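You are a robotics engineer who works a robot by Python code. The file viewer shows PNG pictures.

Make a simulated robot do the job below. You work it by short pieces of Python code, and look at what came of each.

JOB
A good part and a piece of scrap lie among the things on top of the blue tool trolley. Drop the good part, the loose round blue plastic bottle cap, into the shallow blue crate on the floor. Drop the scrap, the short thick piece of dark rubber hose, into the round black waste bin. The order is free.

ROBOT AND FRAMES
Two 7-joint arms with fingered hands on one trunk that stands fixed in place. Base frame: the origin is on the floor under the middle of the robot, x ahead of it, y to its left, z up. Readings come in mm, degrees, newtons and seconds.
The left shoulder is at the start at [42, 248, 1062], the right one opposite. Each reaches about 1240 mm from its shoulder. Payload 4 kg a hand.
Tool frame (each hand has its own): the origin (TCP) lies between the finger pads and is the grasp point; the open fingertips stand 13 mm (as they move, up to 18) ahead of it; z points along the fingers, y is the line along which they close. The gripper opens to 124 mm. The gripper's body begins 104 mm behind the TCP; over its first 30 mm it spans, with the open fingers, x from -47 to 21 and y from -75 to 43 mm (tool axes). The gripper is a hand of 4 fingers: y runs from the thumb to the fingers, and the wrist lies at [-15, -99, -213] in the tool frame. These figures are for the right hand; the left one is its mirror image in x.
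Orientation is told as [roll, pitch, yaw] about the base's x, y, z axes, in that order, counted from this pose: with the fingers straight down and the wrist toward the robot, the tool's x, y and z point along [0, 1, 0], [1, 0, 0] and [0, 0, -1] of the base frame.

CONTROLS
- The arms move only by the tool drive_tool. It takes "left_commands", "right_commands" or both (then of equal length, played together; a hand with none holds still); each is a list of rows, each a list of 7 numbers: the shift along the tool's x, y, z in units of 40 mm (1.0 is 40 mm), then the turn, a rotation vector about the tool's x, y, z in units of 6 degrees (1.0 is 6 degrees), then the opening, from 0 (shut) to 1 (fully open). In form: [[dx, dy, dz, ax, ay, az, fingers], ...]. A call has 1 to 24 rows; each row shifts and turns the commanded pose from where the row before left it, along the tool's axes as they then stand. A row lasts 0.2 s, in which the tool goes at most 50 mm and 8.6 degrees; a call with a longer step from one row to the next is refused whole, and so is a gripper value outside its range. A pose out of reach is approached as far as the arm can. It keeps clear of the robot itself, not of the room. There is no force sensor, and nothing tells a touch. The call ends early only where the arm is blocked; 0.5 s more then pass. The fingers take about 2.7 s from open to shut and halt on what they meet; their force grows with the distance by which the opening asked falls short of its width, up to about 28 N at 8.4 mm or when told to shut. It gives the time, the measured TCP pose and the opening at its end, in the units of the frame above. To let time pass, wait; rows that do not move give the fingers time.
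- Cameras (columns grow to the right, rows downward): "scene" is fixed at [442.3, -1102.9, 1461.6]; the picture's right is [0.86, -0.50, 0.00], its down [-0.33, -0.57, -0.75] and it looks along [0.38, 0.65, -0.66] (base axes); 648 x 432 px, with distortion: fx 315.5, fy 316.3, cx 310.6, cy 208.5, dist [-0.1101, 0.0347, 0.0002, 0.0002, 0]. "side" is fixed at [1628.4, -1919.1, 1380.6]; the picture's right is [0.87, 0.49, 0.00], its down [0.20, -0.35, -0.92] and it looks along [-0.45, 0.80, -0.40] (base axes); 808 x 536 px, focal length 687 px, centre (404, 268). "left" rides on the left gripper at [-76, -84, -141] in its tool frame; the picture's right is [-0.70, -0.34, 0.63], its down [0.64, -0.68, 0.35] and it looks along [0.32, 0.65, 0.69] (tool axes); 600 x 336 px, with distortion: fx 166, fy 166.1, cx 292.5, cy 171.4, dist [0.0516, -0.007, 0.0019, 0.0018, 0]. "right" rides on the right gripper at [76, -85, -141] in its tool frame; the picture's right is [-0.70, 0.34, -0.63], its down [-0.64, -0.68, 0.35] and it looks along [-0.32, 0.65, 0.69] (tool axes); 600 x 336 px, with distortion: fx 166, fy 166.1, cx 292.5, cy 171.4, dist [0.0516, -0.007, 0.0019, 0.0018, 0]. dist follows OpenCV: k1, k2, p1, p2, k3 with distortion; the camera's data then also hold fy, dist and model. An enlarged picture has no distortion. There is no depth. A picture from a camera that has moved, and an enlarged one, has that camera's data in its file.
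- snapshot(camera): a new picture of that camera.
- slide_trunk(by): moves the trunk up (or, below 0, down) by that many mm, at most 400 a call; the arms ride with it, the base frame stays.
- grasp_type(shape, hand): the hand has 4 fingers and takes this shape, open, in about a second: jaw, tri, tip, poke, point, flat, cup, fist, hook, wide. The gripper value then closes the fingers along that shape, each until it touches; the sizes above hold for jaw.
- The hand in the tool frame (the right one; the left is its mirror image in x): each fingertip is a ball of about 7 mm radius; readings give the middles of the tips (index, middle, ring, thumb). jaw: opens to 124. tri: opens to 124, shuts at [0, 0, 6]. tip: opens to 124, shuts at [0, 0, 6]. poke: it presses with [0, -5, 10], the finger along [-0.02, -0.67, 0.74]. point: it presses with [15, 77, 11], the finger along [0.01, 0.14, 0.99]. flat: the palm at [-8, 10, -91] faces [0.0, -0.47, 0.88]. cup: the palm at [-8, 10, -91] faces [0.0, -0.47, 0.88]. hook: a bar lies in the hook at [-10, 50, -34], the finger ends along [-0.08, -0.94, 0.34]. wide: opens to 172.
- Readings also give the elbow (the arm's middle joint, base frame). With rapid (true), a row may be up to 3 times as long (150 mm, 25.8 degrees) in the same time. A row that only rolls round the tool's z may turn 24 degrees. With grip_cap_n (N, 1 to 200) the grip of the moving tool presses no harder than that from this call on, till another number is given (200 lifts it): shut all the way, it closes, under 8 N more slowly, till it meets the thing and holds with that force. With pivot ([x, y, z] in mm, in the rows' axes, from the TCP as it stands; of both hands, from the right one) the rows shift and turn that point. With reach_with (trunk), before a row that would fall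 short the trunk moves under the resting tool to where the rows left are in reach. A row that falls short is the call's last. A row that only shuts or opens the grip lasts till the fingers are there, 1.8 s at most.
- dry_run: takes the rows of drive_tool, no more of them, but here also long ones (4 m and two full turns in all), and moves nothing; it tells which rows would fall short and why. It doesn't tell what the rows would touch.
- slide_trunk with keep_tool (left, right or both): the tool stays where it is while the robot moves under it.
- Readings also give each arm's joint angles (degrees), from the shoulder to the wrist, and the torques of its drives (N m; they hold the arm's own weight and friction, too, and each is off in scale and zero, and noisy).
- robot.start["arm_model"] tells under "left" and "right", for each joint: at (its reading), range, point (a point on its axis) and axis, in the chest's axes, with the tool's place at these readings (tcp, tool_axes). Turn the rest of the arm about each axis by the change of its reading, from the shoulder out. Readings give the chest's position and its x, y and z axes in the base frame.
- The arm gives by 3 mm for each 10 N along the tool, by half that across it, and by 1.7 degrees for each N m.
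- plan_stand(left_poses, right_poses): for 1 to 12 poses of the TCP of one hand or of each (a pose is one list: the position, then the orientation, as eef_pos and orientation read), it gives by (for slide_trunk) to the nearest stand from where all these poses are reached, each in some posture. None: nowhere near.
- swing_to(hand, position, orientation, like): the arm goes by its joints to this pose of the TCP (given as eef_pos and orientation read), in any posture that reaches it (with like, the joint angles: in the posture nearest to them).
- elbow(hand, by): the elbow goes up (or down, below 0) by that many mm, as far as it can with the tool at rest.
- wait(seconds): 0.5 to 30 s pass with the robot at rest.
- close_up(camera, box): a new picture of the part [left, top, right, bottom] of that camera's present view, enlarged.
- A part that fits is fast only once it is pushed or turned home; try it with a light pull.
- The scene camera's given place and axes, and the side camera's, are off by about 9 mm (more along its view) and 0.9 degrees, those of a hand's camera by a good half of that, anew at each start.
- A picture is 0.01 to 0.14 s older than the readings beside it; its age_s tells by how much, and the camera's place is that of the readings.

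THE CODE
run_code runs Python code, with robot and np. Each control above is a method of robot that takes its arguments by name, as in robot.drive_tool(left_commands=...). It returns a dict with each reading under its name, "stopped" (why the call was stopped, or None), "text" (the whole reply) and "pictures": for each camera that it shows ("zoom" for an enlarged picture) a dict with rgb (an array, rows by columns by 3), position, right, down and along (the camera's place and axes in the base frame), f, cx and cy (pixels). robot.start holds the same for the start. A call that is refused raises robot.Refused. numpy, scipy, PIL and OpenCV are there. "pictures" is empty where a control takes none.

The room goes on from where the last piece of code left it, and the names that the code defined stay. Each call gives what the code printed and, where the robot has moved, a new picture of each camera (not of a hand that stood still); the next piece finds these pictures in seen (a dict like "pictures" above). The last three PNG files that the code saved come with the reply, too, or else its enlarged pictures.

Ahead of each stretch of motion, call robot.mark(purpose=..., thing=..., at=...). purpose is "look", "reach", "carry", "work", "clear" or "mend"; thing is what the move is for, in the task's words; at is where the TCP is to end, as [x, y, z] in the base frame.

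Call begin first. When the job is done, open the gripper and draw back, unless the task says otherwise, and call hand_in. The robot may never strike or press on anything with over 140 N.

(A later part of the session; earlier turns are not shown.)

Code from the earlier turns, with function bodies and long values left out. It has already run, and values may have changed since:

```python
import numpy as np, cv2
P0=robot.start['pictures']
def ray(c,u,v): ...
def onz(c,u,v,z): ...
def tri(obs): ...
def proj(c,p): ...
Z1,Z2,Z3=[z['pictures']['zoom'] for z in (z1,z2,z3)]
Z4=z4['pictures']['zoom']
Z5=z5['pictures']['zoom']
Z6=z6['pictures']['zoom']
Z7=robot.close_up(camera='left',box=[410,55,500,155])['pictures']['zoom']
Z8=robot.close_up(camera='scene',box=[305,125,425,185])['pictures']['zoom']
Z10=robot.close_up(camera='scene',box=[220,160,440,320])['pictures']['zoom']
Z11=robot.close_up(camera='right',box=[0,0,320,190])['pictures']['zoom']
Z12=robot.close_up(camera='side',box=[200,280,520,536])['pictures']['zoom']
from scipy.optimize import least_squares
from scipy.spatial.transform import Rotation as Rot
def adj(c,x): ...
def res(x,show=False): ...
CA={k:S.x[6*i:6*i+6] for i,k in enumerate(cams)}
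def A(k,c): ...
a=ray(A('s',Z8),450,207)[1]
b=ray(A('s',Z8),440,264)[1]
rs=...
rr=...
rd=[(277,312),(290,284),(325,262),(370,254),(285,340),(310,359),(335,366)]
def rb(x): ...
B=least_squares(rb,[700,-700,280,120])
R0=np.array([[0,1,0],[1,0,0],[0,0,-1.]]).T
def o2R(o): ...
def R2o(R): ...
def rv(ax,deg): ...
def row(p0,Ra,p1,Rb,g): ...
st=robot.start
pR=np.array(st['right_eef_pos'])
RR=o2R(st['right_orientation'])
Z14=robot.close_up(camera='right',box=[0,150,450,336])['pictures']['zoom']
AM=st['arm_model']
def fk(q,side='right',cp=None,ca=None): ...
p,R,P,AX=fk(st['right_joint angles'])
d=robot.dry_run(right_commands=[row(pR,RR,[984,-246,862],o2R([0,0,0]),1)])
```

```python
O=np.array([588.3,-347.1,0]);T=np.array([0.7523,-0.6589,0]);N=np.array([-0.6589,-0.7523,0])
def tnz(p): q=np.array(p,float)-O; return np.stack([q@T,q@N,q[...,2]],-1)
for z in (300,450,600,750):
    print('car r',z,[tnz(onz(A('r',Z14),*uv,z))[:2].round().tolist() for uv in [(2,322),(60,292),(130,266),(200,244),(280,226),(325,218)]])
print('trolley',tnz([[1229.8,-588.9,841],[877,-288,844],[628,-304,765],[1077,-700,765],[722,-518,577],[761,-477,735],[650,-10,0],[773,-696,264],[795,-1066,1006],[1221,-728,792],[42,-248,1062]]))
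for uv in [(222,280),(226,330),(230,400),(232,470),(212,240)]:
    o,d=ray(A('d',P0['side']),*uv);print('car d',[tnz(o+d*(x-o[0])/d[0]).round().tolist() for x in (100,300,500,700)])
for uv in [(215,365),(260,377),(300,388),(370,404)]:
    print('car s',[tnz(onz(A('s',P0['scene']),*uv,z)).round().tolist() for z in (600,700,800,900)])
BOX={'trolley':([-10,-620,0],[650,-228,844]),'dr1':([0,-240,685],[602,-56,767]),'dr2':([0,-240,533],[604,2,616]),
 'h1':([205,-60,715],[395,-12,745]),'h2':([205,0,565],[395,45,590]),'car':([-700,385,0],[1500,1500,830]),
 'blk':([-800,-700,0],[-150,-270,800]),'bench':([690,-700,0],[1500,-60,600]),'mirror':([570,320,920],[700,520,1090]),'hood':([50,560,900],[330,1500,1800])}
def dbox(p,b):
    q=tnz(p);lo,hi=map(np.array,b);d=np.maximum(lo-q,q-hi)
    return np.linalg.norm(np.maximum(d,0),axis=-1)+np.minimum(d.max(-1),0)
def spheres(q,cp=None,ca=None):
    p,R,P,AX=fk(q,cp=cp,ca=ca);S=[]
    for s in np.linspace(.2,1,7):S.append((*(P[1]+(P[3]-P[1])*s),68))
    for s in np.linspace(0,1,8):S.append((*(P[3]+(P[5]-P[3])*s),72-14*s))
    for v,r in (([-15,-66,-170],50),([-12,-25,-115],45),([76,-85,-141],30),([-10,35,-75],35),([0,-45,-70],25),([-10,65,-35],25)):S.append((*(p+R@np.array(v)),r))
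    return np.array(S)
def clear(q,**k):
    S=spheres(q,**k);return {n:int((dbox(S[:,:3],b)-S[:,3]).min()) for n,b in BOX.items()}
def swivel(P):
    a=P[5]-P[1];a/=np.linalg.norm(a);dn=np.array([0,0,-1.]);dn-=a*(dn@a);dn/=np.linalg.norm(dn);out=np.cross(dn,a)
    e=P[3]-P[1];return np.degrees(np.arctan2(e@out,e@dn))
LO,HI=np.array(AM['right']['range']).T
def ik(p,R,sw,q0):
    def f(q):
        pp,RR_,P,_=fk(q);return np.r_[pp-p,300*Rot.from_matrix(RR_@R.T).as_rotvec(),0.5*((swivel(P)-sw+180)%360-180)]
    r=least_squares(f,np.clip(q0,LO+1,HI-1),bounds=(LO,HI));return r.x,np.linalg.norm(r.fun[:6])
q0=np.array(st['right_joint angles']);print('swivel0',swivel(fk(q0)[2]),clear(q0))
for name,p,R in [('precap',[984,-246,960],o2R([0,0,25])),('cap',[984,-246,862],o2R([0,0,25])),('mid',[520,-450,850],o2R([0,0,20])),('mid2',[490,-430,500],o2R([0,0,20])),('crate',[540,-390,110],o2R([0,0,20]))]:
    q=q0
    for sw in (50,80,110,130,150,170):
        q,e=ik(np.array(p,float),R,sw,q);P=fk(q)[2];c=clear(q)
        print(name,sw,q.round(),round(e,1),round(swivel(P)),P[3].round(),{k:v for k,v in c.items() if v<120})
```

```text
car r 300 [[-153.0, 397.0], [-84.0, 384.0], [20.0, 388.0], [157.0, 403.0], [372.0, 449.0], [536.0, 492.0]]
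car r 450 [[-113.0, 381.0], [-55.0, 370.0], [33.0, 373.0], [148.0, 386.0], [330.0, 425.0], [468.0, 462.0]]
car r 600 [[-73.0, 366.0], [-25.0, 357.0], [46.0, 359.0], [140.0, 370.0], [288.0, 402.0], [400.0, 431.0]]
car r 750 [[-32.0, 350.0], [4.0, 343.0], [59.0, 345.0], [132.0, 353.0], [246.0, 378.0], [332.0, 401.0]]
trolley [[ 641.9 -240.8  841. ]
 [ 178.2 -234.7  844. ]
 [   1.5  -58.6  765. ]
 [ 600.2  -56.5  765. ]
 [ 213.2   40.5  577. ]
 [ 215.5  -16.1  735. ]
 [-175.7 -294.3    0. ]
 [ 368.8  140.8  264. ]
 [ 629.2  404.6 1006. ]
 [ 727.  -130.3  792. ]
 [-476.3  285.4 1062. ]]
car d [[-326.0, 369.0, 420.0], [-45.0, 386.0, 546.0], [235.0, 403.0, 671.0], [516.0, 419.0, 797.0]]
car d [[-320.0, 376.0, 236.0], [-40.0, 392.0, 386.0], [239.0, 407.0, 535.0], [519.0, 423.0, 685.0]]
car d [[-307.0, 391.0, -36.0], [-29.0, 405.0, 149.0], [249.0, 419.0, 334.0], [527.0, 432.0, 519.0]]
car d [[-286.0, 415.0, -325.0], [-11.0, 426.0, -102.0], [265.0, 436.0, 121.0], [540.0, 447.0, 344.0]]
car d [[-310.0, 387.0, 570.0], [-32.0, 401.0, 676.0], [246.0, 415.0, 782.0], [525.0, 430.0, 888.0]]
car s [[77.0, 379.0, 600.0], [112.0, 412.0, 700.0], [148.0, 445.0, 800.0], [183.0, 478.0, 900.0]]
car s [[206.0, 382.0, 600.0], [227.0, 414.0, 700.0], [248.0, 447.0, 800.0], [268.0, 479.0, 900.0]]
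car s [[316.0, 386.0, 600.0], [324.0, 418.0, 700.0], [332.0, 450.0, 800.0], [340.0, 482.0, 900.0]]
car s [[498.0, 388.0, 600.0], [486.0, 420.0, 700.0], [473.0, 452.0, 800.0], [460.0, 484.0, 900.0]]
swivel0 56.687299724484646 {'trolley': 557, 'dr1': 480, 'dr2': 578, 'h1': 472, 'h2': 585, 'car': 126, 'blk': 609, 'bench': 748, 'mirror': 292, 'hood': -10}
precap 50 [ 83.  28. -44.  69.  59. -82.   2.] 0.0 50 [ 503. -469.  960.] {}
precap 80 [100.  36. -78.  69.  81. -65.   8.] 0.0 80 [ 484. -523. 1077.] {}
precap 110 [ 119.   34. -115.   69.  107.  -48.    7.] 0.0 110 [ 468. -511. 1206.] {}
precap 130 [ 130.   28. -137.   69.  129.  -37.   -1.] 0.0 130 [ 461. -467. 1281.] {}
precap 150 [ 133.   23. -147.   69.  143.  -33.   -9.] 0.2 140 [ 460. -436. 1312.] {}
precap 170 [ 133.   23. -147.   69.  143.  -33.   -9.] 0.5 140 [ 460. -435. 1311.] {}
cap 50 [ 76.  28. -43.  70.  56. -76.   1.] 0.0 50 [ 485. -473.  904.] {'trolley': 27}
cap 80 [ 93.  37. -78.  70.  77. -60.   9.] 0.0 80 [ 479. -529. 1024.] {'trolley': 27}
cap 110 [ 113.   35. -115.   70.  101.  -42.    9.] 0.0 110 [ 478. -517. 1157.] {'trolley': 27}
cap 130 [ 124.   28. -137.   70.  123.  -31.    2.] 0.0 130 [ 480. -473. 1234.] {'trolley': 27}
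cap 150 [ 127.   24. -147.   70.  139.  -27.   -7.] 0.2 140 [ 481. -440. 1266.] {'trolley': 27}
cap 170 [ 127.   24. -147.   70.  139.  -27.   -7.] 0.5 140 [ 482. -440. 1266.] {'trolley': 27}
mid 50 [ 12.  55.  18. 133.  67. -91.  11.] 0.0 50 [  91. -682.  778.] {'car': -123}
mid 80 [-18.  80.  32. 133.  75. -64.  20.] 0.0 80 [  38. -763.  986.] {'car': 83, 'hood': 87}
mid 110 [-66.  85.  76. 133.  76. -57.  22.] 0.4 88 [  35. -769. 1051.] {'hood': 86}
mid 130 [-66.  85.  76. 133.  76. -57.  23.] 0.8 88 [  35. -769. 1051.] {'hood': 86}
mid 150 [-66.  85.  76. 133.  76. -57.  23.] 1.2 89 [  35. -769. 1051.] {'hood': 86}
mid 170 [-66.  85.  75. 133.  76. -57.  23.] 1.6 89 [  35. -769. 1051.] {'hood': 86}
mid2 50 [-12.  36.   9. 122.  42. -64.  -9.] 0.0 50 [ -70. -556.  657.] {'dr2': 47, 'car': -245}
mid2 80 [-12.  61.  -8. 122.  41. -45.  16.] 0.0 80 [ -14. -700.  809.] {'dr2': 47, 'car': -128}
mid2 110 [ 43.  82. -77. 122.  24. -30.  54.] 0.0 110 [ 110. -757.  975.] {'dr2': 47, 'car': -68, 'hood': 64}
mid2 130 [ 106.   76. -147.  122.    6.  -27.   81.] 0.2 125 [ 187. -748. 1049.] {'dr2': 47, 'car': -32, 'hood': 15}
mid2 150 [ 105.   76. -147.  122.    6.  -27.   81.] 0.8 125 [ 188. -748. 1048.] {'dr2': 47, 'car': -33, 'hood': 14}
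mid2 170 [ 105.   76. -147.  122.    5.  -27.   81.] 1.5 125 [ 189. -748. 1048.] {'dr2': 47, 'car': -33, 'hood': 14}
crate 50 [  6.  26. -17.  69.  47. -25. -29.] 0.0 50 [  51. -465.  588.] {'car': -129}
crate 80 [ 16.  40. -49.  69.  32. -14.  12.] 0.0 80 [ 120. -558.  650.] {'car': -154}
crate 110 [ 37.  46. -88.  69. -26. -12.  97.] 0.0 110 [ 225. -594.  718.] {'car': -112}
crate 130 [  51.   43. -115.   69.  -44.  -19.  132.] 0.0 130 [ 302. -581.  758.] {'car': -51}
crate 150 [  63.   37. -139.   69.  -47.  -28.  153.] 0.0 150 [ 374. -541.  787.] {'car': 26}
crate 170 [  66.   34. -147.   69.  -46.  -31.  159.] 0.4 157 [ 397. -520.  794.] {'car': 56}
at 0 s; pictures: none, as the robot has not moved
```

```python
def W(t,n,z): return O+T*t+N*n+np.array([0,0,z])
# car section as convex polygon in (n,z)
CP=np.array([[388,0],[388,630],[445,800],[480,850],[1500,850],[1500,0]],float)
def dcar(p):
    q=tnz(p)[...,1:];best=np.full(q.shape[:-1],1e9);ins=np.ones(q.shape[:-1],bool)
    for a,b in zip(CP,np.roll(CP,-1,0)):
        e=b-a;s=np.clip((q-a)@e/(e@e),0,1);best=np.minimum(best,np.linalg.norm(q-a-s[...,None]*e,axis=-1))
        ins&=(e[0]*(q[...,1]-a[1])-e[1]*(q[...,0]-a[0]))<=0
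    return np.where(ins,-best,best)
BOX.pop('car',None);BOX['hood']=([130,570,900],[330,1500,1800])
BINC=np.array([774,-695])
def clear(q,extra=None,**k):
    S=spheres(q,**k)
    if extra is not None:S=np.vstack([S,extra])
    c={n:int((dbox(S[:,:3],b)-S[:,3]).min()) for n,b in BOX.items()}
    c['car']=int((dcar(S[:,:3])-S[:,3]).min())
    r=np.linalg.norm(S[:,:2]-BINC,axis=1);c['bin']=int((np.hypot(r-119,np.maximum(S[:,2]-264,0))-S[:,3]).min())
    return c
from scipy.interpolate import CubicSpline, PchipInterpolator
from scipy.spatial.transform import RotationSpline
def path(keys,step=45,astep=7.5,ease=True):
    """keys: list of (p,R,g); smooth path resampled to rows"""
    ps=np.array([k[0] for k in keys],float);Rs=Rot.from_matrix([k[1] for k in keys]);gs=[k[2] for k in keys]
    d=[max(np.linalg.norm(ps[i+1]-ps[i])/step,np.degrees((Rs[i].inv()*Rs[i+1]).magnitude())/astep,1e-3) for i in range(len(keys)-1)]
    s=np.r_[0,np.cumsum(d)];fp=PchipInterpolator(s,ps)
    rvs=(Rs*Rs[0].inv()).as_rotvec();fr=PchipInterpolator(s,rvs)
    u=np.linspace(0,s[-1],600);PP=fp(u);RS=Rot.from_rotvec(fr(u))*Rs[0]
    c=np.r_[0,np.cumsum(np.maximum(np.linalg.norm(np.diff(PP,axis=0),axis=1)/step,np.degrees((RS[:-1].inv()*RS[1:]).magnitude())/astep))]
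    n=int(np.ceil(c[-1]+(1.0 if ease else 0)));w=np.ones(n)
    if ease and n>2:w[0]=w[-1]=.5
    uu=np.interp(np.cumsum(w)/w.sum()*c[-1],c,u)
    return [(fp(x),(Rot.from_rotvec(fr(x))*Rs[0]).as_matrix(),float(np.interp(x,s,gs))) for x in uu]
def rows(p,R,pl):
    out=[]
    for p1,R1,g in pl: out.append(row(p,R,p1,R1,g));p,R=p1,R1
    return out
def minnorm(q,p,R,**k):
    q=np.array(q,float)
    for _ in range(40):
        pp,Rr,P,AX=fk(q,**k);e=np.r_[p-pp,300*Rot.from_matrix(R@Rr.T).as_rotvec()]
        if np.linalg.norm(e)<.2:break
        J=np.array([np.r_[np.cross(AX[i],pp-P[i]),300*AX[i]] for i in range(7)]).T
        e=e*min(1,15/np.linalg.norm(e))
        for __ in range(2):
            dq=np.degrees(J.T@np.linalg.solve(J@J.T+25*np.eye(6),e))
            bad=(q+dq<LO)|(q+dq>HI)
            if not bad.any():break
            J[:,bad]=0
        q=np.clip(q+dq,LO,HI)
    return q,np.linalg.norm(e)
def sim(q,pl,every=2,extra=None,lim=90,**k):
    for i,(p,R,g) in enumerate(pl):
        q,e=minnorm(q,p,R,**k)
        if i%every==0 or i==len(pl)-1:
            P=fk(q,**k)[2];c=clear(q,extra(p,R) if extra else None,**k)
            print(i,p.round(),q.round(),round(e),'sw',round(swivel(P)),'el',P[3].round(),{a:v for a,v in c.items() if v<lim})
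    return q
Rc=o2R([0,0,20]);pc=np.array([984.5,-245.5,862])
qc,e=ik(pc,Rc,130,[124,28,-137,70,123,-31,2]);print(qc)
keys=[(pc,Rc,0),(pc+[-12,-12,60],o2R([0,0,14]),0),(W(330,60,900),o2R([0,0,-30]),0),(W(330,185,720),o2R([0,0,-41]),0),(W(250,190,470),o2R([0,0,-41]),0),(W(70,140,240),o2R([0,0,-41]),0),(np.array([545,-385,110]),o2R([0,0,-41]),0)]
pl=path(keys);print(len(pl));sim(qc,pl)
```

```text
[ 123.8   28.2 -136.8   71.2  116.2  -31.3   12.4]
33
0 [ 982. -248.  884.] [ 126.   28. -138.   72.  116.  -32.   15.] 0 sw 131 el [ 473. -471. 1253.] {'trolley': 50}
2 [ 951. -293.  921.] [ 135.   29. -146.   79.  110.  -32.   33.] 0 sw 136 el [ 437. -482. 1309.] {'trolley': 87}
4 [ 913. -373.  919.] [ 137.   37. -147.   85.   96.  -37.   49.] 0 sw 132 el [ 395. -544. 1306.] {'trolley': 84}
6 [ 877. -455.  915.] [ 140.   45. -147.   89.   87.  -42.   57.] 0 sw 127 el [ 351. -601. 1290.] {}
8 [ 839. -536.  909.] [ 142.   53. -147.   92.   81.  -48.   62.] 0 sw 121 el [ 303. -651. 1264.] {}
10 [ 795. -613.  899.] [ 144.   61. -147.   94.   75.  -54.   65.] 0 sw 115 el [ 251. -695. 1230.] {}
12 [ 757. -666.  841.] [ 142.   68. -147.   95.   67.  -55.   70.] 0 sw 111 el [ 217. -724. 1184.] {'hood': 85}
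14 [ 729. -698.  763.] [ 136.   72. -147.   96.   60.  -53.   76.] 0 sw 112 el [ 203. -736. 1147.] {'hood': 75}
16 [ 702. -702.  678.] [ 129.   73. -147.   96.   53.  -49.   84.] 0 sw 116 el [ 204. -740. 1119.] {'hood': 72}
18 [ 682. -688.  592.] [ 119.   71. -147.   96.   44.  -44.   96.] 0 sw 123 el [ 229. -733. 1099.] {'hood': 75, 'car': 85}
20 [ 662. -666.  508.] [ 108.   67. -145.   95.   35.  -42.  109.] 0 sw 129 el [ 263. -720. 1069.] {'dr2': 88, 'h2': 65, 'hood': 77, 'car': 63}
22 [ 634. -638.  429.] [  98.   64. -143.   93.   25.  -42.  121.] 0 sw 134 el [ 290. -705. 1029.] {'dr2': 80, 'h2': 63, 'hood': 85, 'car': 44}
24 [ 596. -595.  360.] [  89.   60. -140.   94.   17.  -45.  132.] 0 sw 137 el [ 310. -688.  985.] {'dr2': 78, 'car': 31}
26 [ 562. -544.  296.] [  80.   55. -138.   93.   12.  -50.  141.] 0 sw 139 el [ 334. -661.  935.] {'car': 32, 'bin': 77}
28 [ 548. -488.  227.] [  72.   48. -136.   87.   10.  -52.  146.] 0 sw 140 el [ 361. -615.  875.] {'car': 47}
30 [ 546. -431.  159.] [  66.   39. -134.   79.   11.  -53.  150.] 0 sw 138 el [ 379. -557.  811.] {'car': 73}
32 [ 545. -385.  110.] [  61.   33. -133.   72.   12.  -53.  151.] 0 sw 135 el [ 383. -507.  765.] {}
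at 0 s; pictures: none, as the robot has not moved
```

```python
Rc=o2R([0,0,35])
for sw in (125,):
    qc,e=ik(pc,Rc,sw,[124,28,-137,70,123,-31,2]);print(qc)
    keys=[(pc,Rc,0),(pc+[-8,-14,55],o2R([0,0,37]),0),(W(420,50,880),o2R([0,0,55]),0),(W(400,150,700),o2R([0,0,70]),0),(W(270,150,410),o2R([0,0,85]),0),(W(70,105,210),o2R([0,0,95]),0),(np.array([575,-385,110]),o2R([0,0,95]),0)]
    pl=path(keys);print(len(pl));sim(qc,pl,lim=110)
U=np.array([0.668,-0.744,0]);WV=np.array([0.744,0.668,0]);hc=np.array([1160,-378,862.])
for s in (0,-20,-35):
  for al,be in ((20,10),(25,5),(25,10),(30,5)):
    R=o2R([-al,-be,42]);p=hc+U*s
    w=p+R@np.array([-15,-99,-213]);print(s,al,be,R[:,2].round(2).tolist(),np.linalg.norm(w-[42,-248,1062]).round(),robot.dry_run(right_commands=[row(pR,RR,p,R,1)])['text'][:110].split('\n')[0])
```

```text
[ 120.4   30.  -131.4   67.5  130.2  -35.2  -15.8]
33
0 [ 982. -249.  884.] [ 122.   31. -131.   68.  131.  -37.  -17.] 0 sw 124 el [ 477. -489. 1219.] {'trolley': 50}
2 [ 962. -311.  916.] [ 123.   37. -128.   69.  132.  -43.  -26.] 0 sw 119 el [ 447. -536. 1219.] {'trolley': 81}
4 [ 943. -398.  911.] [ 122.   43. -125.   68.  134.  -47.  -36.] 0 sw 115 el [ 417. -583. 1198.] {'trolley': 77}
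6 [ 925. -486.  905.] [ 120.   49. -123.   64.  136.  -53.  -47.] 0 sw 111 el [ 392. -617. 1176.] {'trolley': 81}
8 [ 905. -573.  897.] [ 118.   52. -121.   58.  139.  -60.  -57.] 0 sw 109 el [ 373. -640. 1156.] {}
10 [ 875. -655.  882.] [ 115.   55. -119.   52.  141.  -68.  -70.] 0 sw 108 el [ 358. -656. 1135.] {}
12 [ 836. -700.  819.] [ 110.   58. -117.   50.  143.  -72.  -82.] 0 sw 109 el [ 342. -672. 1104.] {'dr1': 102, 'h1': 95}
14 [ 805. -720.  738.] [ 103.   59. -117.   49.  146.  -72.  -92.] 0 sw 112 el [ 335. -679. 1069.] {'dr1': 104, 'h1': 64, 'mirror': 89}
16 [ 774. -720.  654.] [  97.   60. -116.   50.  148.  -70. -101.] 0 sw 115 el [ 329. -682. 1035.] {'dr2': 93, 'h1': 85, 'h2': 85, 'mirror': 102, 'hood': 108, 'car': 106}
18 [ 748. -701.  570.] [  90.   59. -116.   51.  149.  -67. -107.] 0 sw 119 el [ 329. -679. 1001.] {'dr2': 72, 'h2': 31, 'car': 74}
20 [ 723. -673.  489.] [  83.   58. -115.   52.  151.  -64. -113.] 0 sw 123 el [ 333. -670.  966.] {'dr2': 69, 'h2': 40, 'car': 52}
22 [ 693. -639.  412.] [  77.   56. -115.   52.  153.  -60. -119.] 0 sw 125 el [ 336. -658.  929.] {'dr2': 87, 'h2': 70, 'car': 36}
24 [ 651. -597.  346.] [  72.   55. -115.   56.  153.  -55. -123.] 0 sw 128 el [ 329. -652.  902.] {'h2': 100, 'car': 18}
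26 [ 604. -546.  289.] [  68.   54. -115.   61.  152.  -49. -125.] 0 sw 129 el [ 323. -646.  878.] {'h2': 109, 'car': 7, 'bin': 97}
28 [ 574. -488.  228.] [  63.   50. -115.   61.  152.  -43. -127.] 0 sw 130 el [ 329. -622.  839.] {'car': 5}
30 [ 572. -429.  160.] [  58.   42. -113.   53.  154.  -42. -129.] 0 sw 128 el [ 343. -568.  781.] {'car': 33, 'bin': 109}
32 [ 575. -385.  110.] [  53.   34. -111.   44.  156.  -42. -131.] 0 sw 126 el [ 348. -512.  733.] {'car': 61, 'bin': 109}
0 20 10 [0.35, -0.14, -0.93] 995.0 every row is in reach
0 25 5 [0.34, -0.26, -0.9] 992.0 every row is in reach
0 25 10 [0.4, -0.21, -0.89] 982.0 every row is in reach
0 30 5 [0.39, -0.32, -0.86] 980.0 every row is in reach
-20 20 10 [0.35, -0.14, -0.93] 980.0 every row is in reach
-20 25 5 [0.34, -0.26, -0.9] 977.0 every row is in reach
-20 25 10 [0.4, -0.21, -0.89] 967.0 every row is in reach
-20 30 5 [0.39, -0.32, -0.86] 964.0 every row is in reach
-35 20 10 [0.35, -0.14, -0.93] 968.0 every row is in reach
-35 25 5 [0.34, -0.26, -0.9] 965.0 every row is in reach
-35 25 10 [0.4, -0.21, -0.89] 955.0 every row is in reach
-35 30 5 [0.39, -0.32, -0.86] 953.0 every row is in reach
at 0 s; pictures: scene, side
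```

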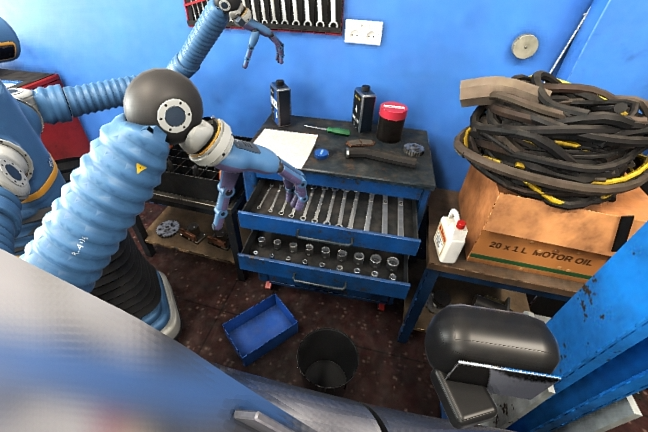

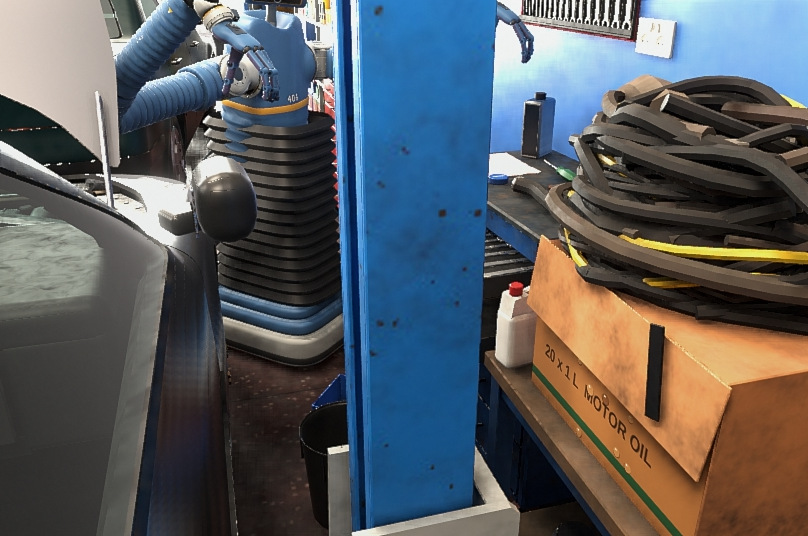

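```python
def ori(yaw,back=0): # fingers down, yawed, then tipped back toward the robot along the aisle
    return rv(N,-back)@o2R([0,0,yaw])
print(ori(0,20)[:,2]@T)
for sw in (130,138):
    qc,e=ik(pc,Rc,sw,[124,28,-137,70,123,-31,2]);print(qc)
    keys=[(pc,Rc,0),(pc+[-8,-14,55],o2R([0,0,37]),0),(W(420,55,880),ori(55),0),(W(400,165,700),ori(70,3),0),(W(260,160,390),ori(85,8),0),(W(70,100,190),ori(95,12),0),(np.array([575,-385,110]),ori(95,12),0)]
    pl=path(keys);print(len(pl));sim(qc,pl,lim=110)
```

```text
-0.3420380134113137
[ 122.6   28.2 -136.7   67.5  137.2  -33.1  -19.3]
34
0 [ 982. -249.  884.] [ 124.   29. -136.   68.  137.  -35.  -20.] 0 sw 129 el [ 477. -475. 1237.] {'trolley': 49}
2 [ 962. -308.  916.] [ 125.   35. -133.   69.  138.  -40.  -28.] 0 sw 124 el [ 448. -524. 1238.] {'trolley': 81}
4 [ 943. -393.  912.] [ 124.   42. -131.   68.  139.  -45.  -38.] 0 sw 119 el [ 419. -573. 1216.] {'trolley': 77}
6 [ 926. -479.  906.] [ 123.   47. -129.   65.  141.  -51.  -48.] 0 sw 116 el [ 394. -609. 1194.] {'trolley': 80}
8 [ 906. -564.  898.] [ 121.   51. -127.   60.  143.  -58.  -58.] 0 sw 113 el [ 374. -634. 1173.] {}
10 [ 879. -646.  886.] [ 118.   54. -125.   53.  145.  -66.  -69.] 0 sw 112 el [ 360. -651. 1151.] {}
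12 [ 838. -701.  836.] [ 114.   57. -123.   50.  147.  -71.  -81.] 0 sw 112 el [ 345. -668. 1121.] {'mirror': 109}
14 [ 804. -727.  760.] [ 107.   58. -122.   47.  150.  -74.  -91.] 0 sw 115 el [ 342. -674. 1084.] {'h1': 78, 'mirror': 78}
16 [ 772. -734.  679.] [ 100.   58. -121.   46.  153.  -75. -100.] 0 sw 119 el [ 341. -675. 1047.] {'h1': 92, 'mirror': 75}
18 [ 745. -720.  597.] [  92.   58. -120.   45.  155.  -74. -107.] 0 sw 123 el [ 343. -670. 1010.] {'dr2': 89, 'h2': 57, 'car': 87}
20 [ 721. -695.  517.] [  85.   56. -119.   45.  157.  -72. -113.] 0 sw 126 el [ 350. -659.  971.] {'dr2': 85, 'h2': 43, 'car': 64}
22 [ 697. -662.  440.] [  79.   53. -118.   43.  160.  -71. -118.] 0 sw 129 el [ 357. -641.  928.] {'dr2': 92, 'h2': 64, 'car': 50}
24 [ 667. -626.  366.] [  72.   49. -117.   41.  161.  -70. -123.] 0 sw 132 el [ 360. -621.  885.] {'h2': 108, 'car': 43}
26 [ 627. -579.  304.] [  67.   47. -117.   43.  162.  -67. -127.] 0 sw 134 el [ 355. -608.  853.] {'car': 36, 'bin': 83}
28 [ 591. -524.  246.] [  63.   44. -117.   44.  162.  -64. -130.] 0 sw 134 el [ 352. -589.  819.] {'car': 36, 'bin': 73}
30 [ 575. -464.  185.] [  58.   38. -116.   40.  164.  -62. -132.] 0 sw 134 el [ 357. -543.  770.] {'car': 56, 'bin': 68}
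32 [ 575. -401.  125.] [  52.   28. -112.   26.  164.  -64. -133.] 0 sw 130 el [ 357. -464.  707.] {'dr2': 105, 'car': 92, 'bin': 56}
33 [ 575. -385.  110.] [  50.   25. -111.   21.  164.  -66. -134.] 0 sw 129 el [ 355. -433.  688.] {'dr2': 96, 'car': 107, 'bin': 62}
[ 125.6   24.9 -144.8   67.5  149.7  -30.4  -26.4]
34
0 [ 982. -249.  884.] [ 127.   25. -144.   68.  150.  -32.  -27.] 0 sw 137 el [ 478. -451. 1262.] {'trolley': 49}
2 [ 962. -308.  916.] [ 129.   32. -142.   69.  150.  -38.  -34.] 0 sw 132 el [ 449. -502. 1265.] {'trolley': 81}
4 [ 943. -393.  912.] [ 128.   39. -140.   68.  149.  -43.  -43.] 0 sw 127 el [ 422. -554. 1245.] {'trolley': 77}
6 [ 926. -479.  906.] [ 127.   44. -138.   65.  150.  -49.  -52.] 0 sw 123 el [ 398. -594. 1221.] {'trolley': 80}
8 [ 906. -564.  898.] [ 125.   49. -136.   60.  151.  -56.  -62.] 0 sw 120 el [ 379. -622. 1197.] {}
10 [ 879. -646.  886.] [ 122.   52. -134.   53.  153.  -64.  -72.] 0 sw 119 el [ 365. -642. 1172.] {}
12 [ 838. -701.  836.] [ 117.   55. -132.   50.  154.  -70.  -84.] 0 sw 119 el [ 350. -661. 1140.] {'mirror': 109}
14 [ 804. -727.  760.] [ 110.   57. -131.   47.  156.  -73.  -94.] 0 sw 121 el [ 348. -668. 1101.] {'h1': 78, 'mirror': 78}
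16 [ 772. -734.  679.] [ 103.   57. -130.   46.  159.  -74. -102.] 0 sw 125 el [ 349. -669. 1062.] {'h1': 92, 'mirror': 75}
18 [ 745. -720.  597.] [  96.   56. -129.   45.  161.  -73. -109.] 0 sw 129 el [ 352. -665. 1023.] {'dr2': 89, 'h2': 57, 'car': 97}
20 [ 721. -695.  517.] [  89.   54. -127.   45.  164.  -72. -115.] 0 sw 132 el [ 359. -654.  982.] {'dr2': 85, 'h2': 43, 'car': 72}
22 [ 697. -662.  440.] [  81.   52. -124.   43.  164.  -70. -120.] 0 sw 133 el [ 363. -638.  935.] {'dr2': 92, 'h2': 64, 'car': 57}
24 [ 667. -626.  366.] [  73.   49. -120.   41.  164.  -69. -124.] 0 sw 134 el [ 364. -619.  888.] {'h2': 108, 'car': 48}
26 [ 627. -579.  304.] [  68.   47. -119.   43.  164.  -67. -128.] 0 sw 135 el [ 358. -607.  855.] {'car': 40, 'bin': 83}
28 [ 591. -524.  246.] [  64.   44. -118.   44.  164.  -64. -131.] 0 sw 136 el [ 355. -588.  821.] {'car': 39, 'bin': 73}
30 [ 575. -464.  185.] [  58.   38. -116.   40.  164.  -62. -132.] 0 sw 134 el [ 358. -543.  771.] {'car': 56, 'bin': 68}
32 [ 575. -401.  125.] [  52.   28. -112.   26.  164.  -64. -133.] 0 sw 130 el [ 357. -464.  707.] {'dr2': 105, 'car': 92, 'bin': 56}
33 [ 575. -385.  110.] [  50.   25. -111.   21.  164.  -66. -134.] 0 sw 129 el [ 355. -433.  688.] {'dr2': 95, 'car': 107, 'bin': 62}
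at 0 s; pictures: none, as the robot has not moved
```

```python
SH=np.array([42,-248,1062.]);WO=np.array([-15,-99,-213.])
def byw(n,z,ext,R):
    s=tnz(SH);t=s[0]+np.sqrt(ext**2-(n-s[1])**2-(z-s[2])**2);return W(t,n,z)-R@WO
def mk(n,z,ext,R,g=0): return (byw(n,z,ext,R),R,g)
pcr=np.array([590,-375,115.]);Rcr=ori(90,8)
keysC=[(pc,Rc,0),(pc+[-5,-14,55],o2R([0,0,37]),0),mk(110,1100,925,ori(55)),mk(220,930,940,ori(70,0)),mk(215,620,955,ori(85,4)),mk(165,400,960,ori(90,8)),(pcr,Rcr,0)]
for k in keysC: print(k[0].round(),tnz(k[0]).round(),np.linalg.norm(k[0]+k[1]@WO-SH).round())
plC=path(keysC);print(len(plC))
for sw in (50,70,90,110,130):
    q=np.array([100,35,-90,68,100,-55,0.]);mn={};qs=[]
    for p,R,g in plC[::2]+plC[-1:]:
        q,e=ik(p,R,sw,q);qs.append(q)
        for k,v in clear(q).items():mn[k]=min(mn.get(k,999),v)
    print(sw,mn,np.min(qs,0).round(),np.max(qs,0).round())
ppre=pc+[-8,-12,95]
pl=path([(pR,RR,1),(pc+[-120,-130,175],o2R([0,0,28]),.75),(ppre,Rc,.66)]);print(len(pl));sim(q0,pl)
qpre,e=ik(ppre,Rc,120,[120,33,-122,67,122,-44,-13]);print(qpre)
for s in np.linspace(0,1,9):
    q=q0+(qpre-q0)*s;p,R,P,_=fk(q);print(p.round(),R2o(R).round(),P[3].round(),P[5].round(),{a:v for a,v in clear(q).items() if v<120})
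```

```text
[ 984. -246.  862.] [ 231. -337.  862.] 873.0
[ 980. -260.  917.] [ 237. -324.  917.] 874.0
[ 885. -624.  887.] [406.  13. 887.] 925.0
[ 803. -712.  717.] [402. 133. 717.] 940.0
[ 706. -641.  412.] [282. 144. 412.] 955.0
[ 600. -491.  200.] [103. 100. 200.] 960.0
[ 590. -375.  115.] [ 20.  20. 115.] 980.0
33
50 {'trolley': 49, 'dr1': 87, 'dr2': 60, 'h1': 54, 'h2': 18, 'blk': 247, 'bench': 337, 'mirror': 96, 'hood': 149, 'car': -34, 'bin': 61} [  30.   22.  -43.   33.   64.  -95. -116.] [ 80.  51. -15.  67.  88. -71. -11.]
70 {'trolley': 49, 'dr1': 87, 'dr2': 60, 'h1': 54, 'h2': 18, 'blk': 247, 'bench': 337, 'mirror': 96, 'hood': 118, 'car': -44, 'bin': 61} [  34.   27.  -66.   33.   79.  -87. -116.] [ 90.  57. -36.  67. 106. -65.  -7.]
90 {'trolley': 49, 'dr1': 87, 'dr2': 60, 'h1': 54, 'h2': 18, 'blk': 247, 'bench': 337, 'mirror': 96, 'hood': 106, 'car': -36, 'bin': 61} [  41.   30.  -92.   33.   95.  -79. -119.] [104.  60. -60.  67. 125. -55.  -6.]
110 {'trolley': 49, 'dr1': 87, 'dr2': 60, 'h1': 54, 'h2': 18, 'blk': 247, 'bench': 337, 'mirror': 96, 'hood': 110, 'car': -10, 'bin': 61} [  48.   30. -122.   33.  114.  -73. -124.] [119.  60. -86.  67. 145. -44. -10.]
130 {'trolley': 49, 'dr1': 87, 'dr2': 60, 'h1': 54, 'h2': 18, 'blk': 247, 'bench': 337, 'mirror': 96, 'hood': 132, 'car': 29, 'bin': 61} [  53.   28. -147.   33.  139.  -69. -129.] [ 129.   56. -111.   67.  164.  -35.  -21.]
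16
0 [ 570. -699. 1117.] [ 23.  87.  20. 101.  88. -88.   9.] 0 sw 63 el [  79. -768. 1057.] {'hood': 59}
2 [ 627. -635. 1112.] [  9. 104.  17. 101. 102. -68.   8.] 0 sw 89 el [  76. -750. 1196.] {'hood': 87}
4 [ 685. -571. 1100.] [ -5. 113.  23.  99. 110. -57.   5.] 0 sw 101 el [ 127. -721. 1264.] {}
6 [ 742. -508. 1084.] [-16. 121.  29.  96. 116. -51.   2.] 0 sw 110 el [ 190. -687. 1301.] {}
8 [ 799. -446. 1063.] [-26. 127.  35.  92. 121. -46.  -1.] 0 sw 116 el [ 258. -648. 1317.] {}
10 [ 856. -385. 1041.] [-35. 134.  40.  86. 125. -44.  -6.] 0 sw 120 el [ 325. -605. 1315.] {}
12 [ 911. -326. 1010.] [-44. 141.  44.  79. 128. -42. -10.] 0 sw 122 el [ 389. -558. 1297.] {}
14 [ 964. -271.  968.] [-53. 146.  52.  70. 127. -43. -13.] 0 sw 120 el [ 447. -514. 1253.] {}
15 [ 976. -258.  957.] [-57. 147.  57.  68. 124. -44. -13.] 0 sw 117 el [ 462. -507. 1230.] {}
[ 124.7   32.3 -126.9   67.5  127.5  -43.   -14. ]
[ 551. -709. 1126.] [-0. -0.  0.] [  86. -766. 1029.] [ 451. -723. 1339.] {'hood': 57, 'car': 106}
[ 617. -671. 1041.] [11.  0.  7.] [ 127. -755.  979.] [ 526. -737. 1248.] {'hood': 48, 'car': 57}
[ 689. -596.  976.] [20. -1. 15.] [ 186. -736.  948.] [ 612. -705. 1169.] {'hood': 66, 'car': 26}
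[ 756. -496.  932.] [26. -3. 23.] [ 255. -708.  940.] [ 698. -636. 1113.] {'hood': 91, 'car': 18}
[ 811. -390.  908.] [28. -4. 30.] [ 325. -673.  959.] [ 772. -544. 1082.] {'trolley': 87, 'hood': 116, 'car': 52}
[ 854. -297.  895.] [27. -3. 35.] [ 388. -633. 1002.] [ 827. -450. 1072.] {'trolley': 56}
[ 890. -236.  891.] [22. -2. 38.] [ 435. -590. 1068.] [ 865. -374. 1081.] {'trolley': 53}
[ 930. -221.  906.] [13. -0. 38.] [ 461. -546. 1150.] [ 890. -331. 1110.] {'trolley': 69}
[ 976. -257.  957.] [ 0. -0. 35.] [ 461. -501. 1242.] [ 904. -327. 1170.] {}
at 0 s; pictures: none, as the robot has not moved
```

```python
def ik2(p,R,sw,q0,**k):
    def f(q):
        pp,RR_,P,_=fk(q,**k);return np.r_[pp-p,300*Rot.from_matrix(RR_@R.T).as_rotvec(),0.5*((swivel(P)-sw+180)%360-180)]
    r=least_squares(f,np.clip(q0,LO+1,HI-1),bounds=(LO,HI),xtol=1e-5,ftol=1e-5);return r.x,np.linalg.norm(r.fun[:6])
def sweep(pl,sws=(50,70,90,110,130),q0_=(100,35,-90,68,100,-55,0.),extra=None,**k):
    for sw in sws:
        q=np.array(q0_);mn={};qs=[];em=0
        for p,R,g in pl[::2]+pl[-1:]:
            q,e=ik2(p,R,sw,q,**k);qs.append(q);em=max(em,e)
            for a,v in clear(q,extra(p,R) if extra else None,**k).items():mn[a]=min(mn.get(a,999),v)
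        print(sw,round(em),{a:v for a,v in mn.items() if v<120},np.min(qs,0).round(),np.max(qs,0).round())
for up in (120,160):
    cp=np.array(st['chest position'])+[-15,0,up];SH=np.array([27,-248,1062.+up])
    pcr=np.array([555,-385,130. if up<150 else 160]);Rcr=ori(20)
    keysC=[(pc,Rc,0),(pc+[-5,-14,55],o2R([0,0,35]),0),mk(110,1100,925,ori(35)),mk(220,930,950,ori(35,0)),mk(225,660,970,ori(30)),mk(170,470,975,ori(25)),(pcr,Rcr,0)]
    for k in keysC: print(k[0].round(),tnz(k[0]).round(),np.linalg.norm(k[0]+k[1]@WO-SH).round())
    plC=path(keysC);print(len(plC));sweep(plC,cp=cp)
for z in (100,0,-100,-200):
    print(z,[robot.plan_stand(right_poses=[[x,-248,1062+z-213,0,0,0]])['text'] for x in (900,980,1040,1080)])
```

```text
[ 984. -246.  862.] [ 231. -337.  862.] 894.0
[ 980. -260.  917.] [ 237. -324.  917.] 885.0
[ 900. -634.  887.] [424.  10. 887.] 925.0
[ 836. -724.  717.] [434. 120. 717.] 950.0
[ 764. -669.  447.] [345. 126. 447.] 970.0
[ 685. -529.  257.] [193.  73. 257.] 975.0
[ 555. -385.  130.] [ -0.  50. 130.] 965.0
33
50 0 {'trolley': 49, 'dr1': 84, 'dr2': 44, 'h1': 72, 'h2': 8, 'mirror': 117, 'car': -2, 'bin': 44} [ 19.  20. -44.  35.  61. -75. -71.] [ 72.  47. -17.  66.  83. -16. -14.]
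70 0 {'trolley': 49, 'dr1': 84, 'dr2': 44, 'h1': 72, 'h2': 8, 'mirror': 117, 'car': -6, 'bin': 44} [ 23.  25. -66.  35.  76. -66. -71.] [ 82.  54. -39.  66. 103.  -9. -10.]
90 0 {'trolley': 49, 'dr1': 84, 'dr2': 44, 'h1': 72, 'h2': 8, 'mirror': 117, 'car': 4, 'bin': 44} [  29.   29.  -89.   35.   92.  -57. -111.] [ 95.  57. -62.  66. 164.  -4.  -9.]
110 3 {'trolley': 49, 'dr1': 84, 'dr2': 44, 'h1': 72, 'h2': 8, 'mirror': 117, 'car': 5, 'bin': 44} [  30.   29. -116.   35.  111.  -50. -109.] [108.  57. -68.  66. 164.  -3. -12.]
130 6 {'trolley': 49, 'dr1': 84, 'dr2': 44, 'h1': 72, 'h2': 8, 'mirror': 117, 'car': 7, 'bin': 44} [  30.   27. -142.   36.  137.  -45. -108.] [119.  53. -70.  66. 164.  -3. -23.]
[ 984. -246.  862.] [ 231. -337.  862.] 900.0
[ 980. -260.  917.] [ 237. -324.  917.] 888.0
[ 897. -631.  887.] [420.  10. 887.] 925.0
[ 827. -716.  717.] [422. 120. 717.] 950.0
[ 744. -651.  447.] [318. 126. 447.] 970.0
[ 650. -499.  257.] [146.  73. 257.] 975.0
[ 555 -385  160] [ -0.  50. 160.] 974.0
32
50 0 {'trolley': 50, 'dr1': 82, 'dr2': 44, 'h1': 64, 'h2': 1, 'car': 24, 'bin': 72} [ 20.  19. -44.  35.  61. -73. -74.] [ 70.  47. -16.  65.  90. -16. -16.]
70 0 {'trolley': 50, 'dr1': 82, 'dr2': 44, 'h1': 64, 'h2': 1, 'car': 20, 'bin': 72} [ 24.  24. -66.  35.  75. -64. -81.] [ 79.  53. -38.  65. 116.  -9. -11.]
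90 0 {'trolley': 50, 'dr1': 82, 'dr2': 44, 'h1': 64, 'h2': 1, 'car': 28, 'bin': 72} [  29.   27.  -89.   35.   91.  -55. -113.] [ 92.  57. -61.  65. 164.  -6. -10.]
110 3 {'trolley': 50, 'dr1': 82, 'dr2': 44, 'h1': 64, 'h2': 1, 'car': 29, 'bin': 72} [  29.   27. -115.   35.  111.  -47. -111.] [105.  56. -67.  65. 164.  -5. -13.]
130 6 {'trolley': 50, 'dr1': 82, 'dr2': 44, 'h1': 64, 'h2': 1, 'car': 31, 'bin': 72} [  30.   27. -140.   36.  137.  -43. -110.] [116.  53. -68.  65. 164.  -5. -24.]
100 ['by: 0.0', 'by: 0.0', 'by: 0.0', 'by: -100.0']
0 ['by: 0.0', 'by: -100.0', 'by: -200.0', 'by: -200.0']
-100 ['by: 0.0', 'by: -200.0', 'by: -200.0', 'by: -200.0']
-200 ['by: 0.0', 'by: -200.0', 'by: -200.0', 'by: -200.0']
at 0 s; pictures: scene, side
```

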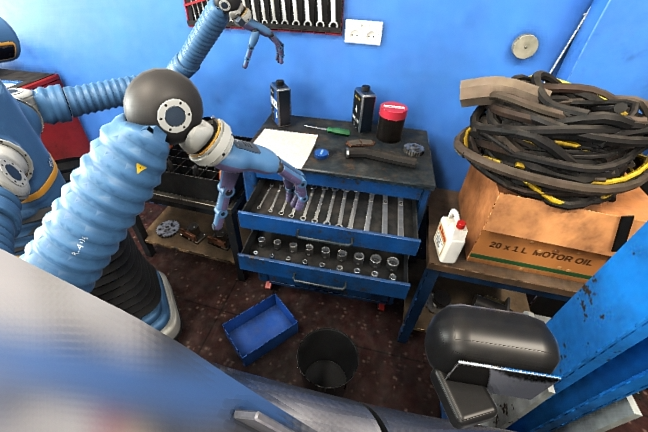

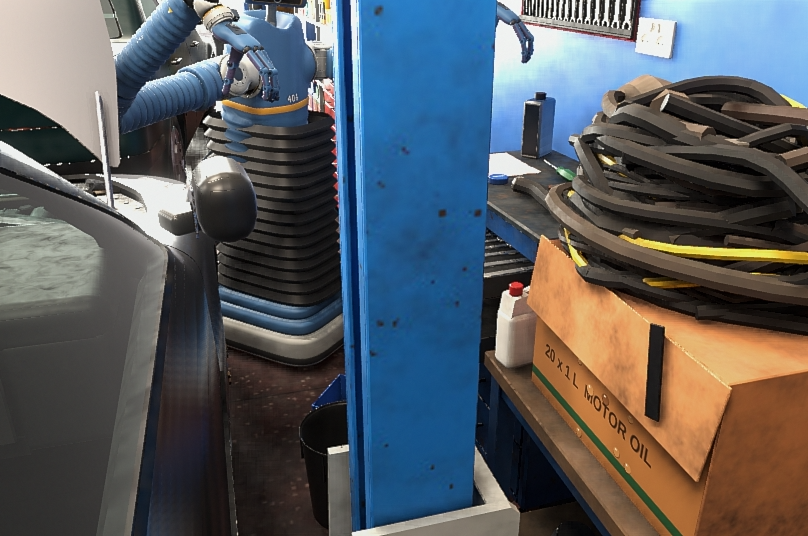

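```python
SH=np.array([42,-248,1062.])
Rc=o2R([0,0,30]);ppre=pc+[-6,-10,80]
pl1=path([(pR,RR,1),(np.array([850,-420,1095.]),o2R([0,0,21]),.8),(ppre,Rc,.68)]);print(len(pl1))
sweep(pl1,sws=(40,50,60,80),q0_=q0)
print(robot.dry_run(right_commands=rows(pR,RR,pl1))['text'])
```

```text
17
40 0 {'trolley': 107, 'hood': 65, 'car': 29} [  48.   25.  -33.   69.   54. -106.   -7.] [ 82.  70.  12. 101.  73. -86.   7.]
50 0 {'trolley': 107, 'hood': 59, 'car': 71} [ 43.  29. -43.  69.  62. -99.  -4.] [ 86.  77.  10. 101.  79. -81.   9.]
60 0 {'trolley': 107, 'hood': 58, 'car': 118} [ 34.  33. -54.  69.  69. -91.  -1.] [ 93.  85.  11. 101.  86. -75.  10.]
80 1 {'trolley': 108, 'hood': 58} [-66.  89.  42.  69.  90. -85.   0.] [-10. 143. 106. 101. 104. -51.  11.]
every row is in reach
right fingertips at the last pose, as now bent (base frame): [[1035.0, -212.0, 941.0], [1043.0, -227.0, 941.0], [1052.0, -241.0, 946.0], [919.0, -288.0, 944.0]]
at 0 s; pictures: scene, side
```

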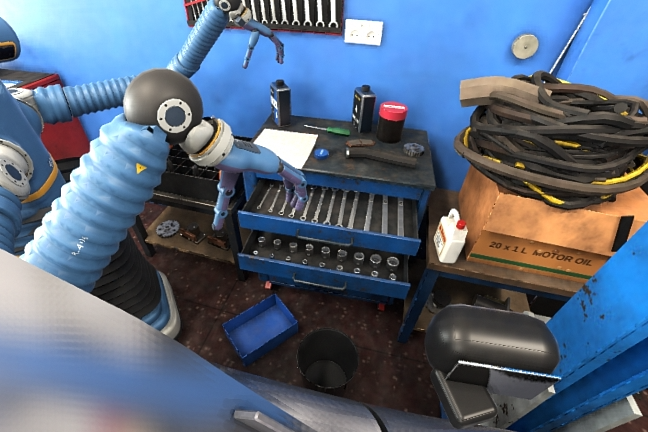

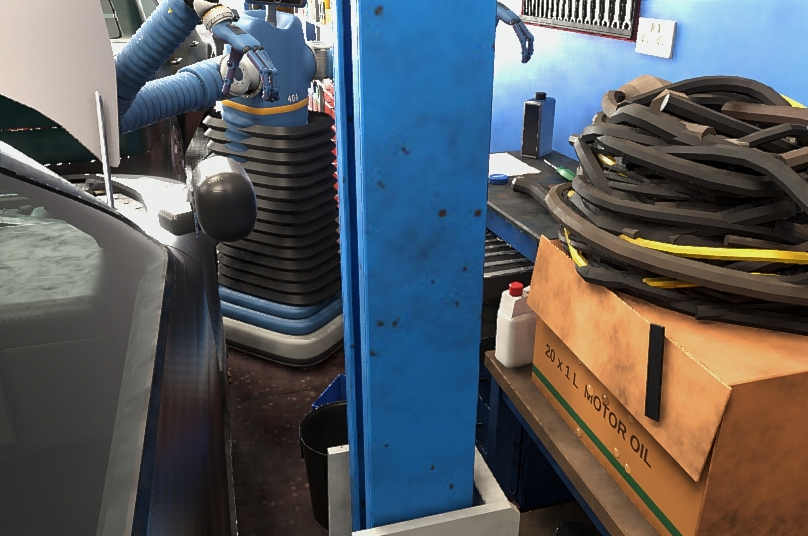

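```python
def state(r):
    global cur,qcur,pcur,Rcur,CK
    cur=r;qcur=np.array(r['right_joint angles']);pcur=np.array(r['right_eef_pos']);Rcur=o2R(r['right_orientation'])
    CK=dict(cp=np.array(r['chest position']),ca=np.array(r['chest axes']))
    print(r['stopped']);print('\n'.join(l for l in r['text'].split('\n') if not l.startswith('left_') or 'eef' in l))
    p,R,P,_=fk(qcur,**CK);print('fk',p,'sw',round(swivel(P)),'ext',np.linalg.norm(P[5]-P[1]).round(),{a:v for a,v in clear(qcur,**CK).items() if v<150})
robot.mark(purpose='reach',thing='blue bottle cap',at=[984.5,-245.5,862])
r=robot.grasp_type(shape='tri',hand='right');print(r['right_fingertips'],r['right_opening'],r['right_eef_pos'])
r=robot.drive_tool(right_commands=rows(pR,RR,pl1));state(r)
```

```text
[[8.1, 68.6, 4.5], [-9.4, 68.7, 4.7], [-24.1, -10.6, -63.4], [-0.3, -69.7, 1.2]] 123.9 [555.0, -715.7, 1117.1]
None
time_s: 5.7
left_eef_pos: [876.5, 3.5, 1140.7]
right_eef_pos: [977.2, -252.3, 945.1]
right_orientation: [0.2, -0.3, 29.8]
right_opening: 83.7
right_shape: tri
right_fingertips: [[8.9, 49.7, 5.3], [-8.3, 49.3, 4.9], [-24.5, -10.2, -67.6], [0.6, -49.8, 3.6]]
right_joint angles: [-55.8, 146.3, 55.9, 70.7, 117.6, -42.4, -2.0]
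right_joint torques: [53.02, 7.1, 13.86, -8.48, 0.16, 0.52, 0.1]
right_elbow: [458.6, -514.4, 1236.9]
right joints allow a turn about the tool's z of: [50.0, -30.0]
trunk travel left (down, up): [-225.0, 253.0]
chest position: [10.7, -1.8, 1065.0]
chest axes: [[0.9869, 0.0003, -0.1611], [0.0, 1.0, 0.0018], [0.1611, -0.0018, 0.9869]]
fk [ 974.1 -249.4  953.1] sw 117 ext 858.0 {'trolley': 119}
at 6 s; pictures: scene, right, side
```

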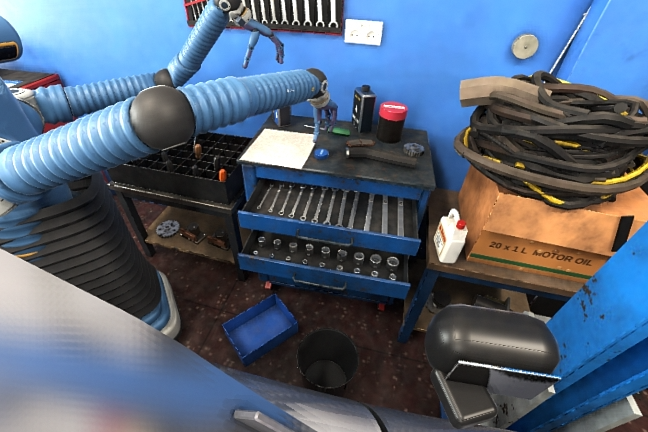

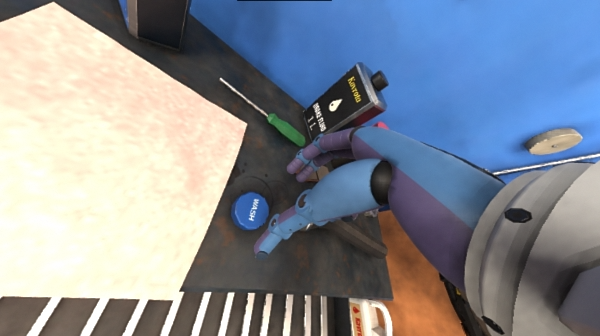

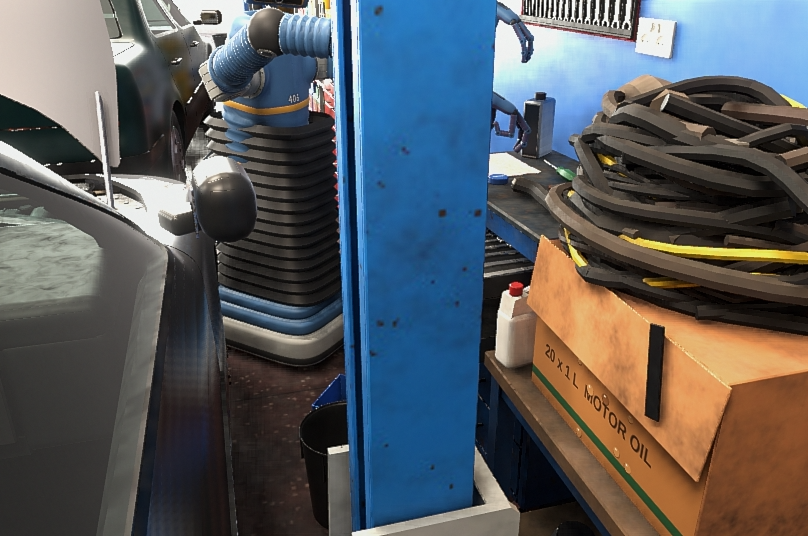

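```python
PB=dict(seen)
Y1=robot.close_up(camera='right',box=[170,110,350,270])['pictures']['zoom']
Y2=robot.close_up(camera='left',box=[380,40,560,200])['pictures']['zoom']
Y3=robot.close_up(camera='side',box=[470,90,600,200])['pictures']['zoom']
print({a:b for a,b in Y1.items() if a!='rgb'})
print(proj(Y1,[984.5,-245.5,859.5]),proj(Y1,[1053.9,-102.7,846.8]))
for f in cur['right_fingertips']:
    w=pcur+Rcur@np.array(f);print(w,proj(Y1,w),proj(A('l',Y2),w),proj(A('d',Y3),w))
```

```text
{'position': array([ 865.6, -230.5, 1086.1]), 'right': array([ 0.6, -0.4,  0.6]), 'down': array([-0.3, -0.9, -0.4]), 'along': array([ 0.7,  0.1, -0.7]), 'f': 349.8, 'cx': 366.2, 'cy': 128.4, 'age_s': 0.033}
[278.3 216.1] [267.   35.4]
[1015.9 -219.8  940.1] [364.5 129.8] [223.3 133.8] [307.5 272.5]
[1024.1 -235.   940.4] [384.3 148. ] [231.1 117.4] [311.9 279.7]
[ 980.3 -279.  1012.6] [494.6 230.2] [332.8  24.7] [211.6 151.1]
[ 933.7 -276.5  941.2] [299.9 303.5] [384.9 121.8] [124.9 274.3]
at 6 s; pictures: 071_zoom.png, 072_zoom.png, 073_zoom.png
```

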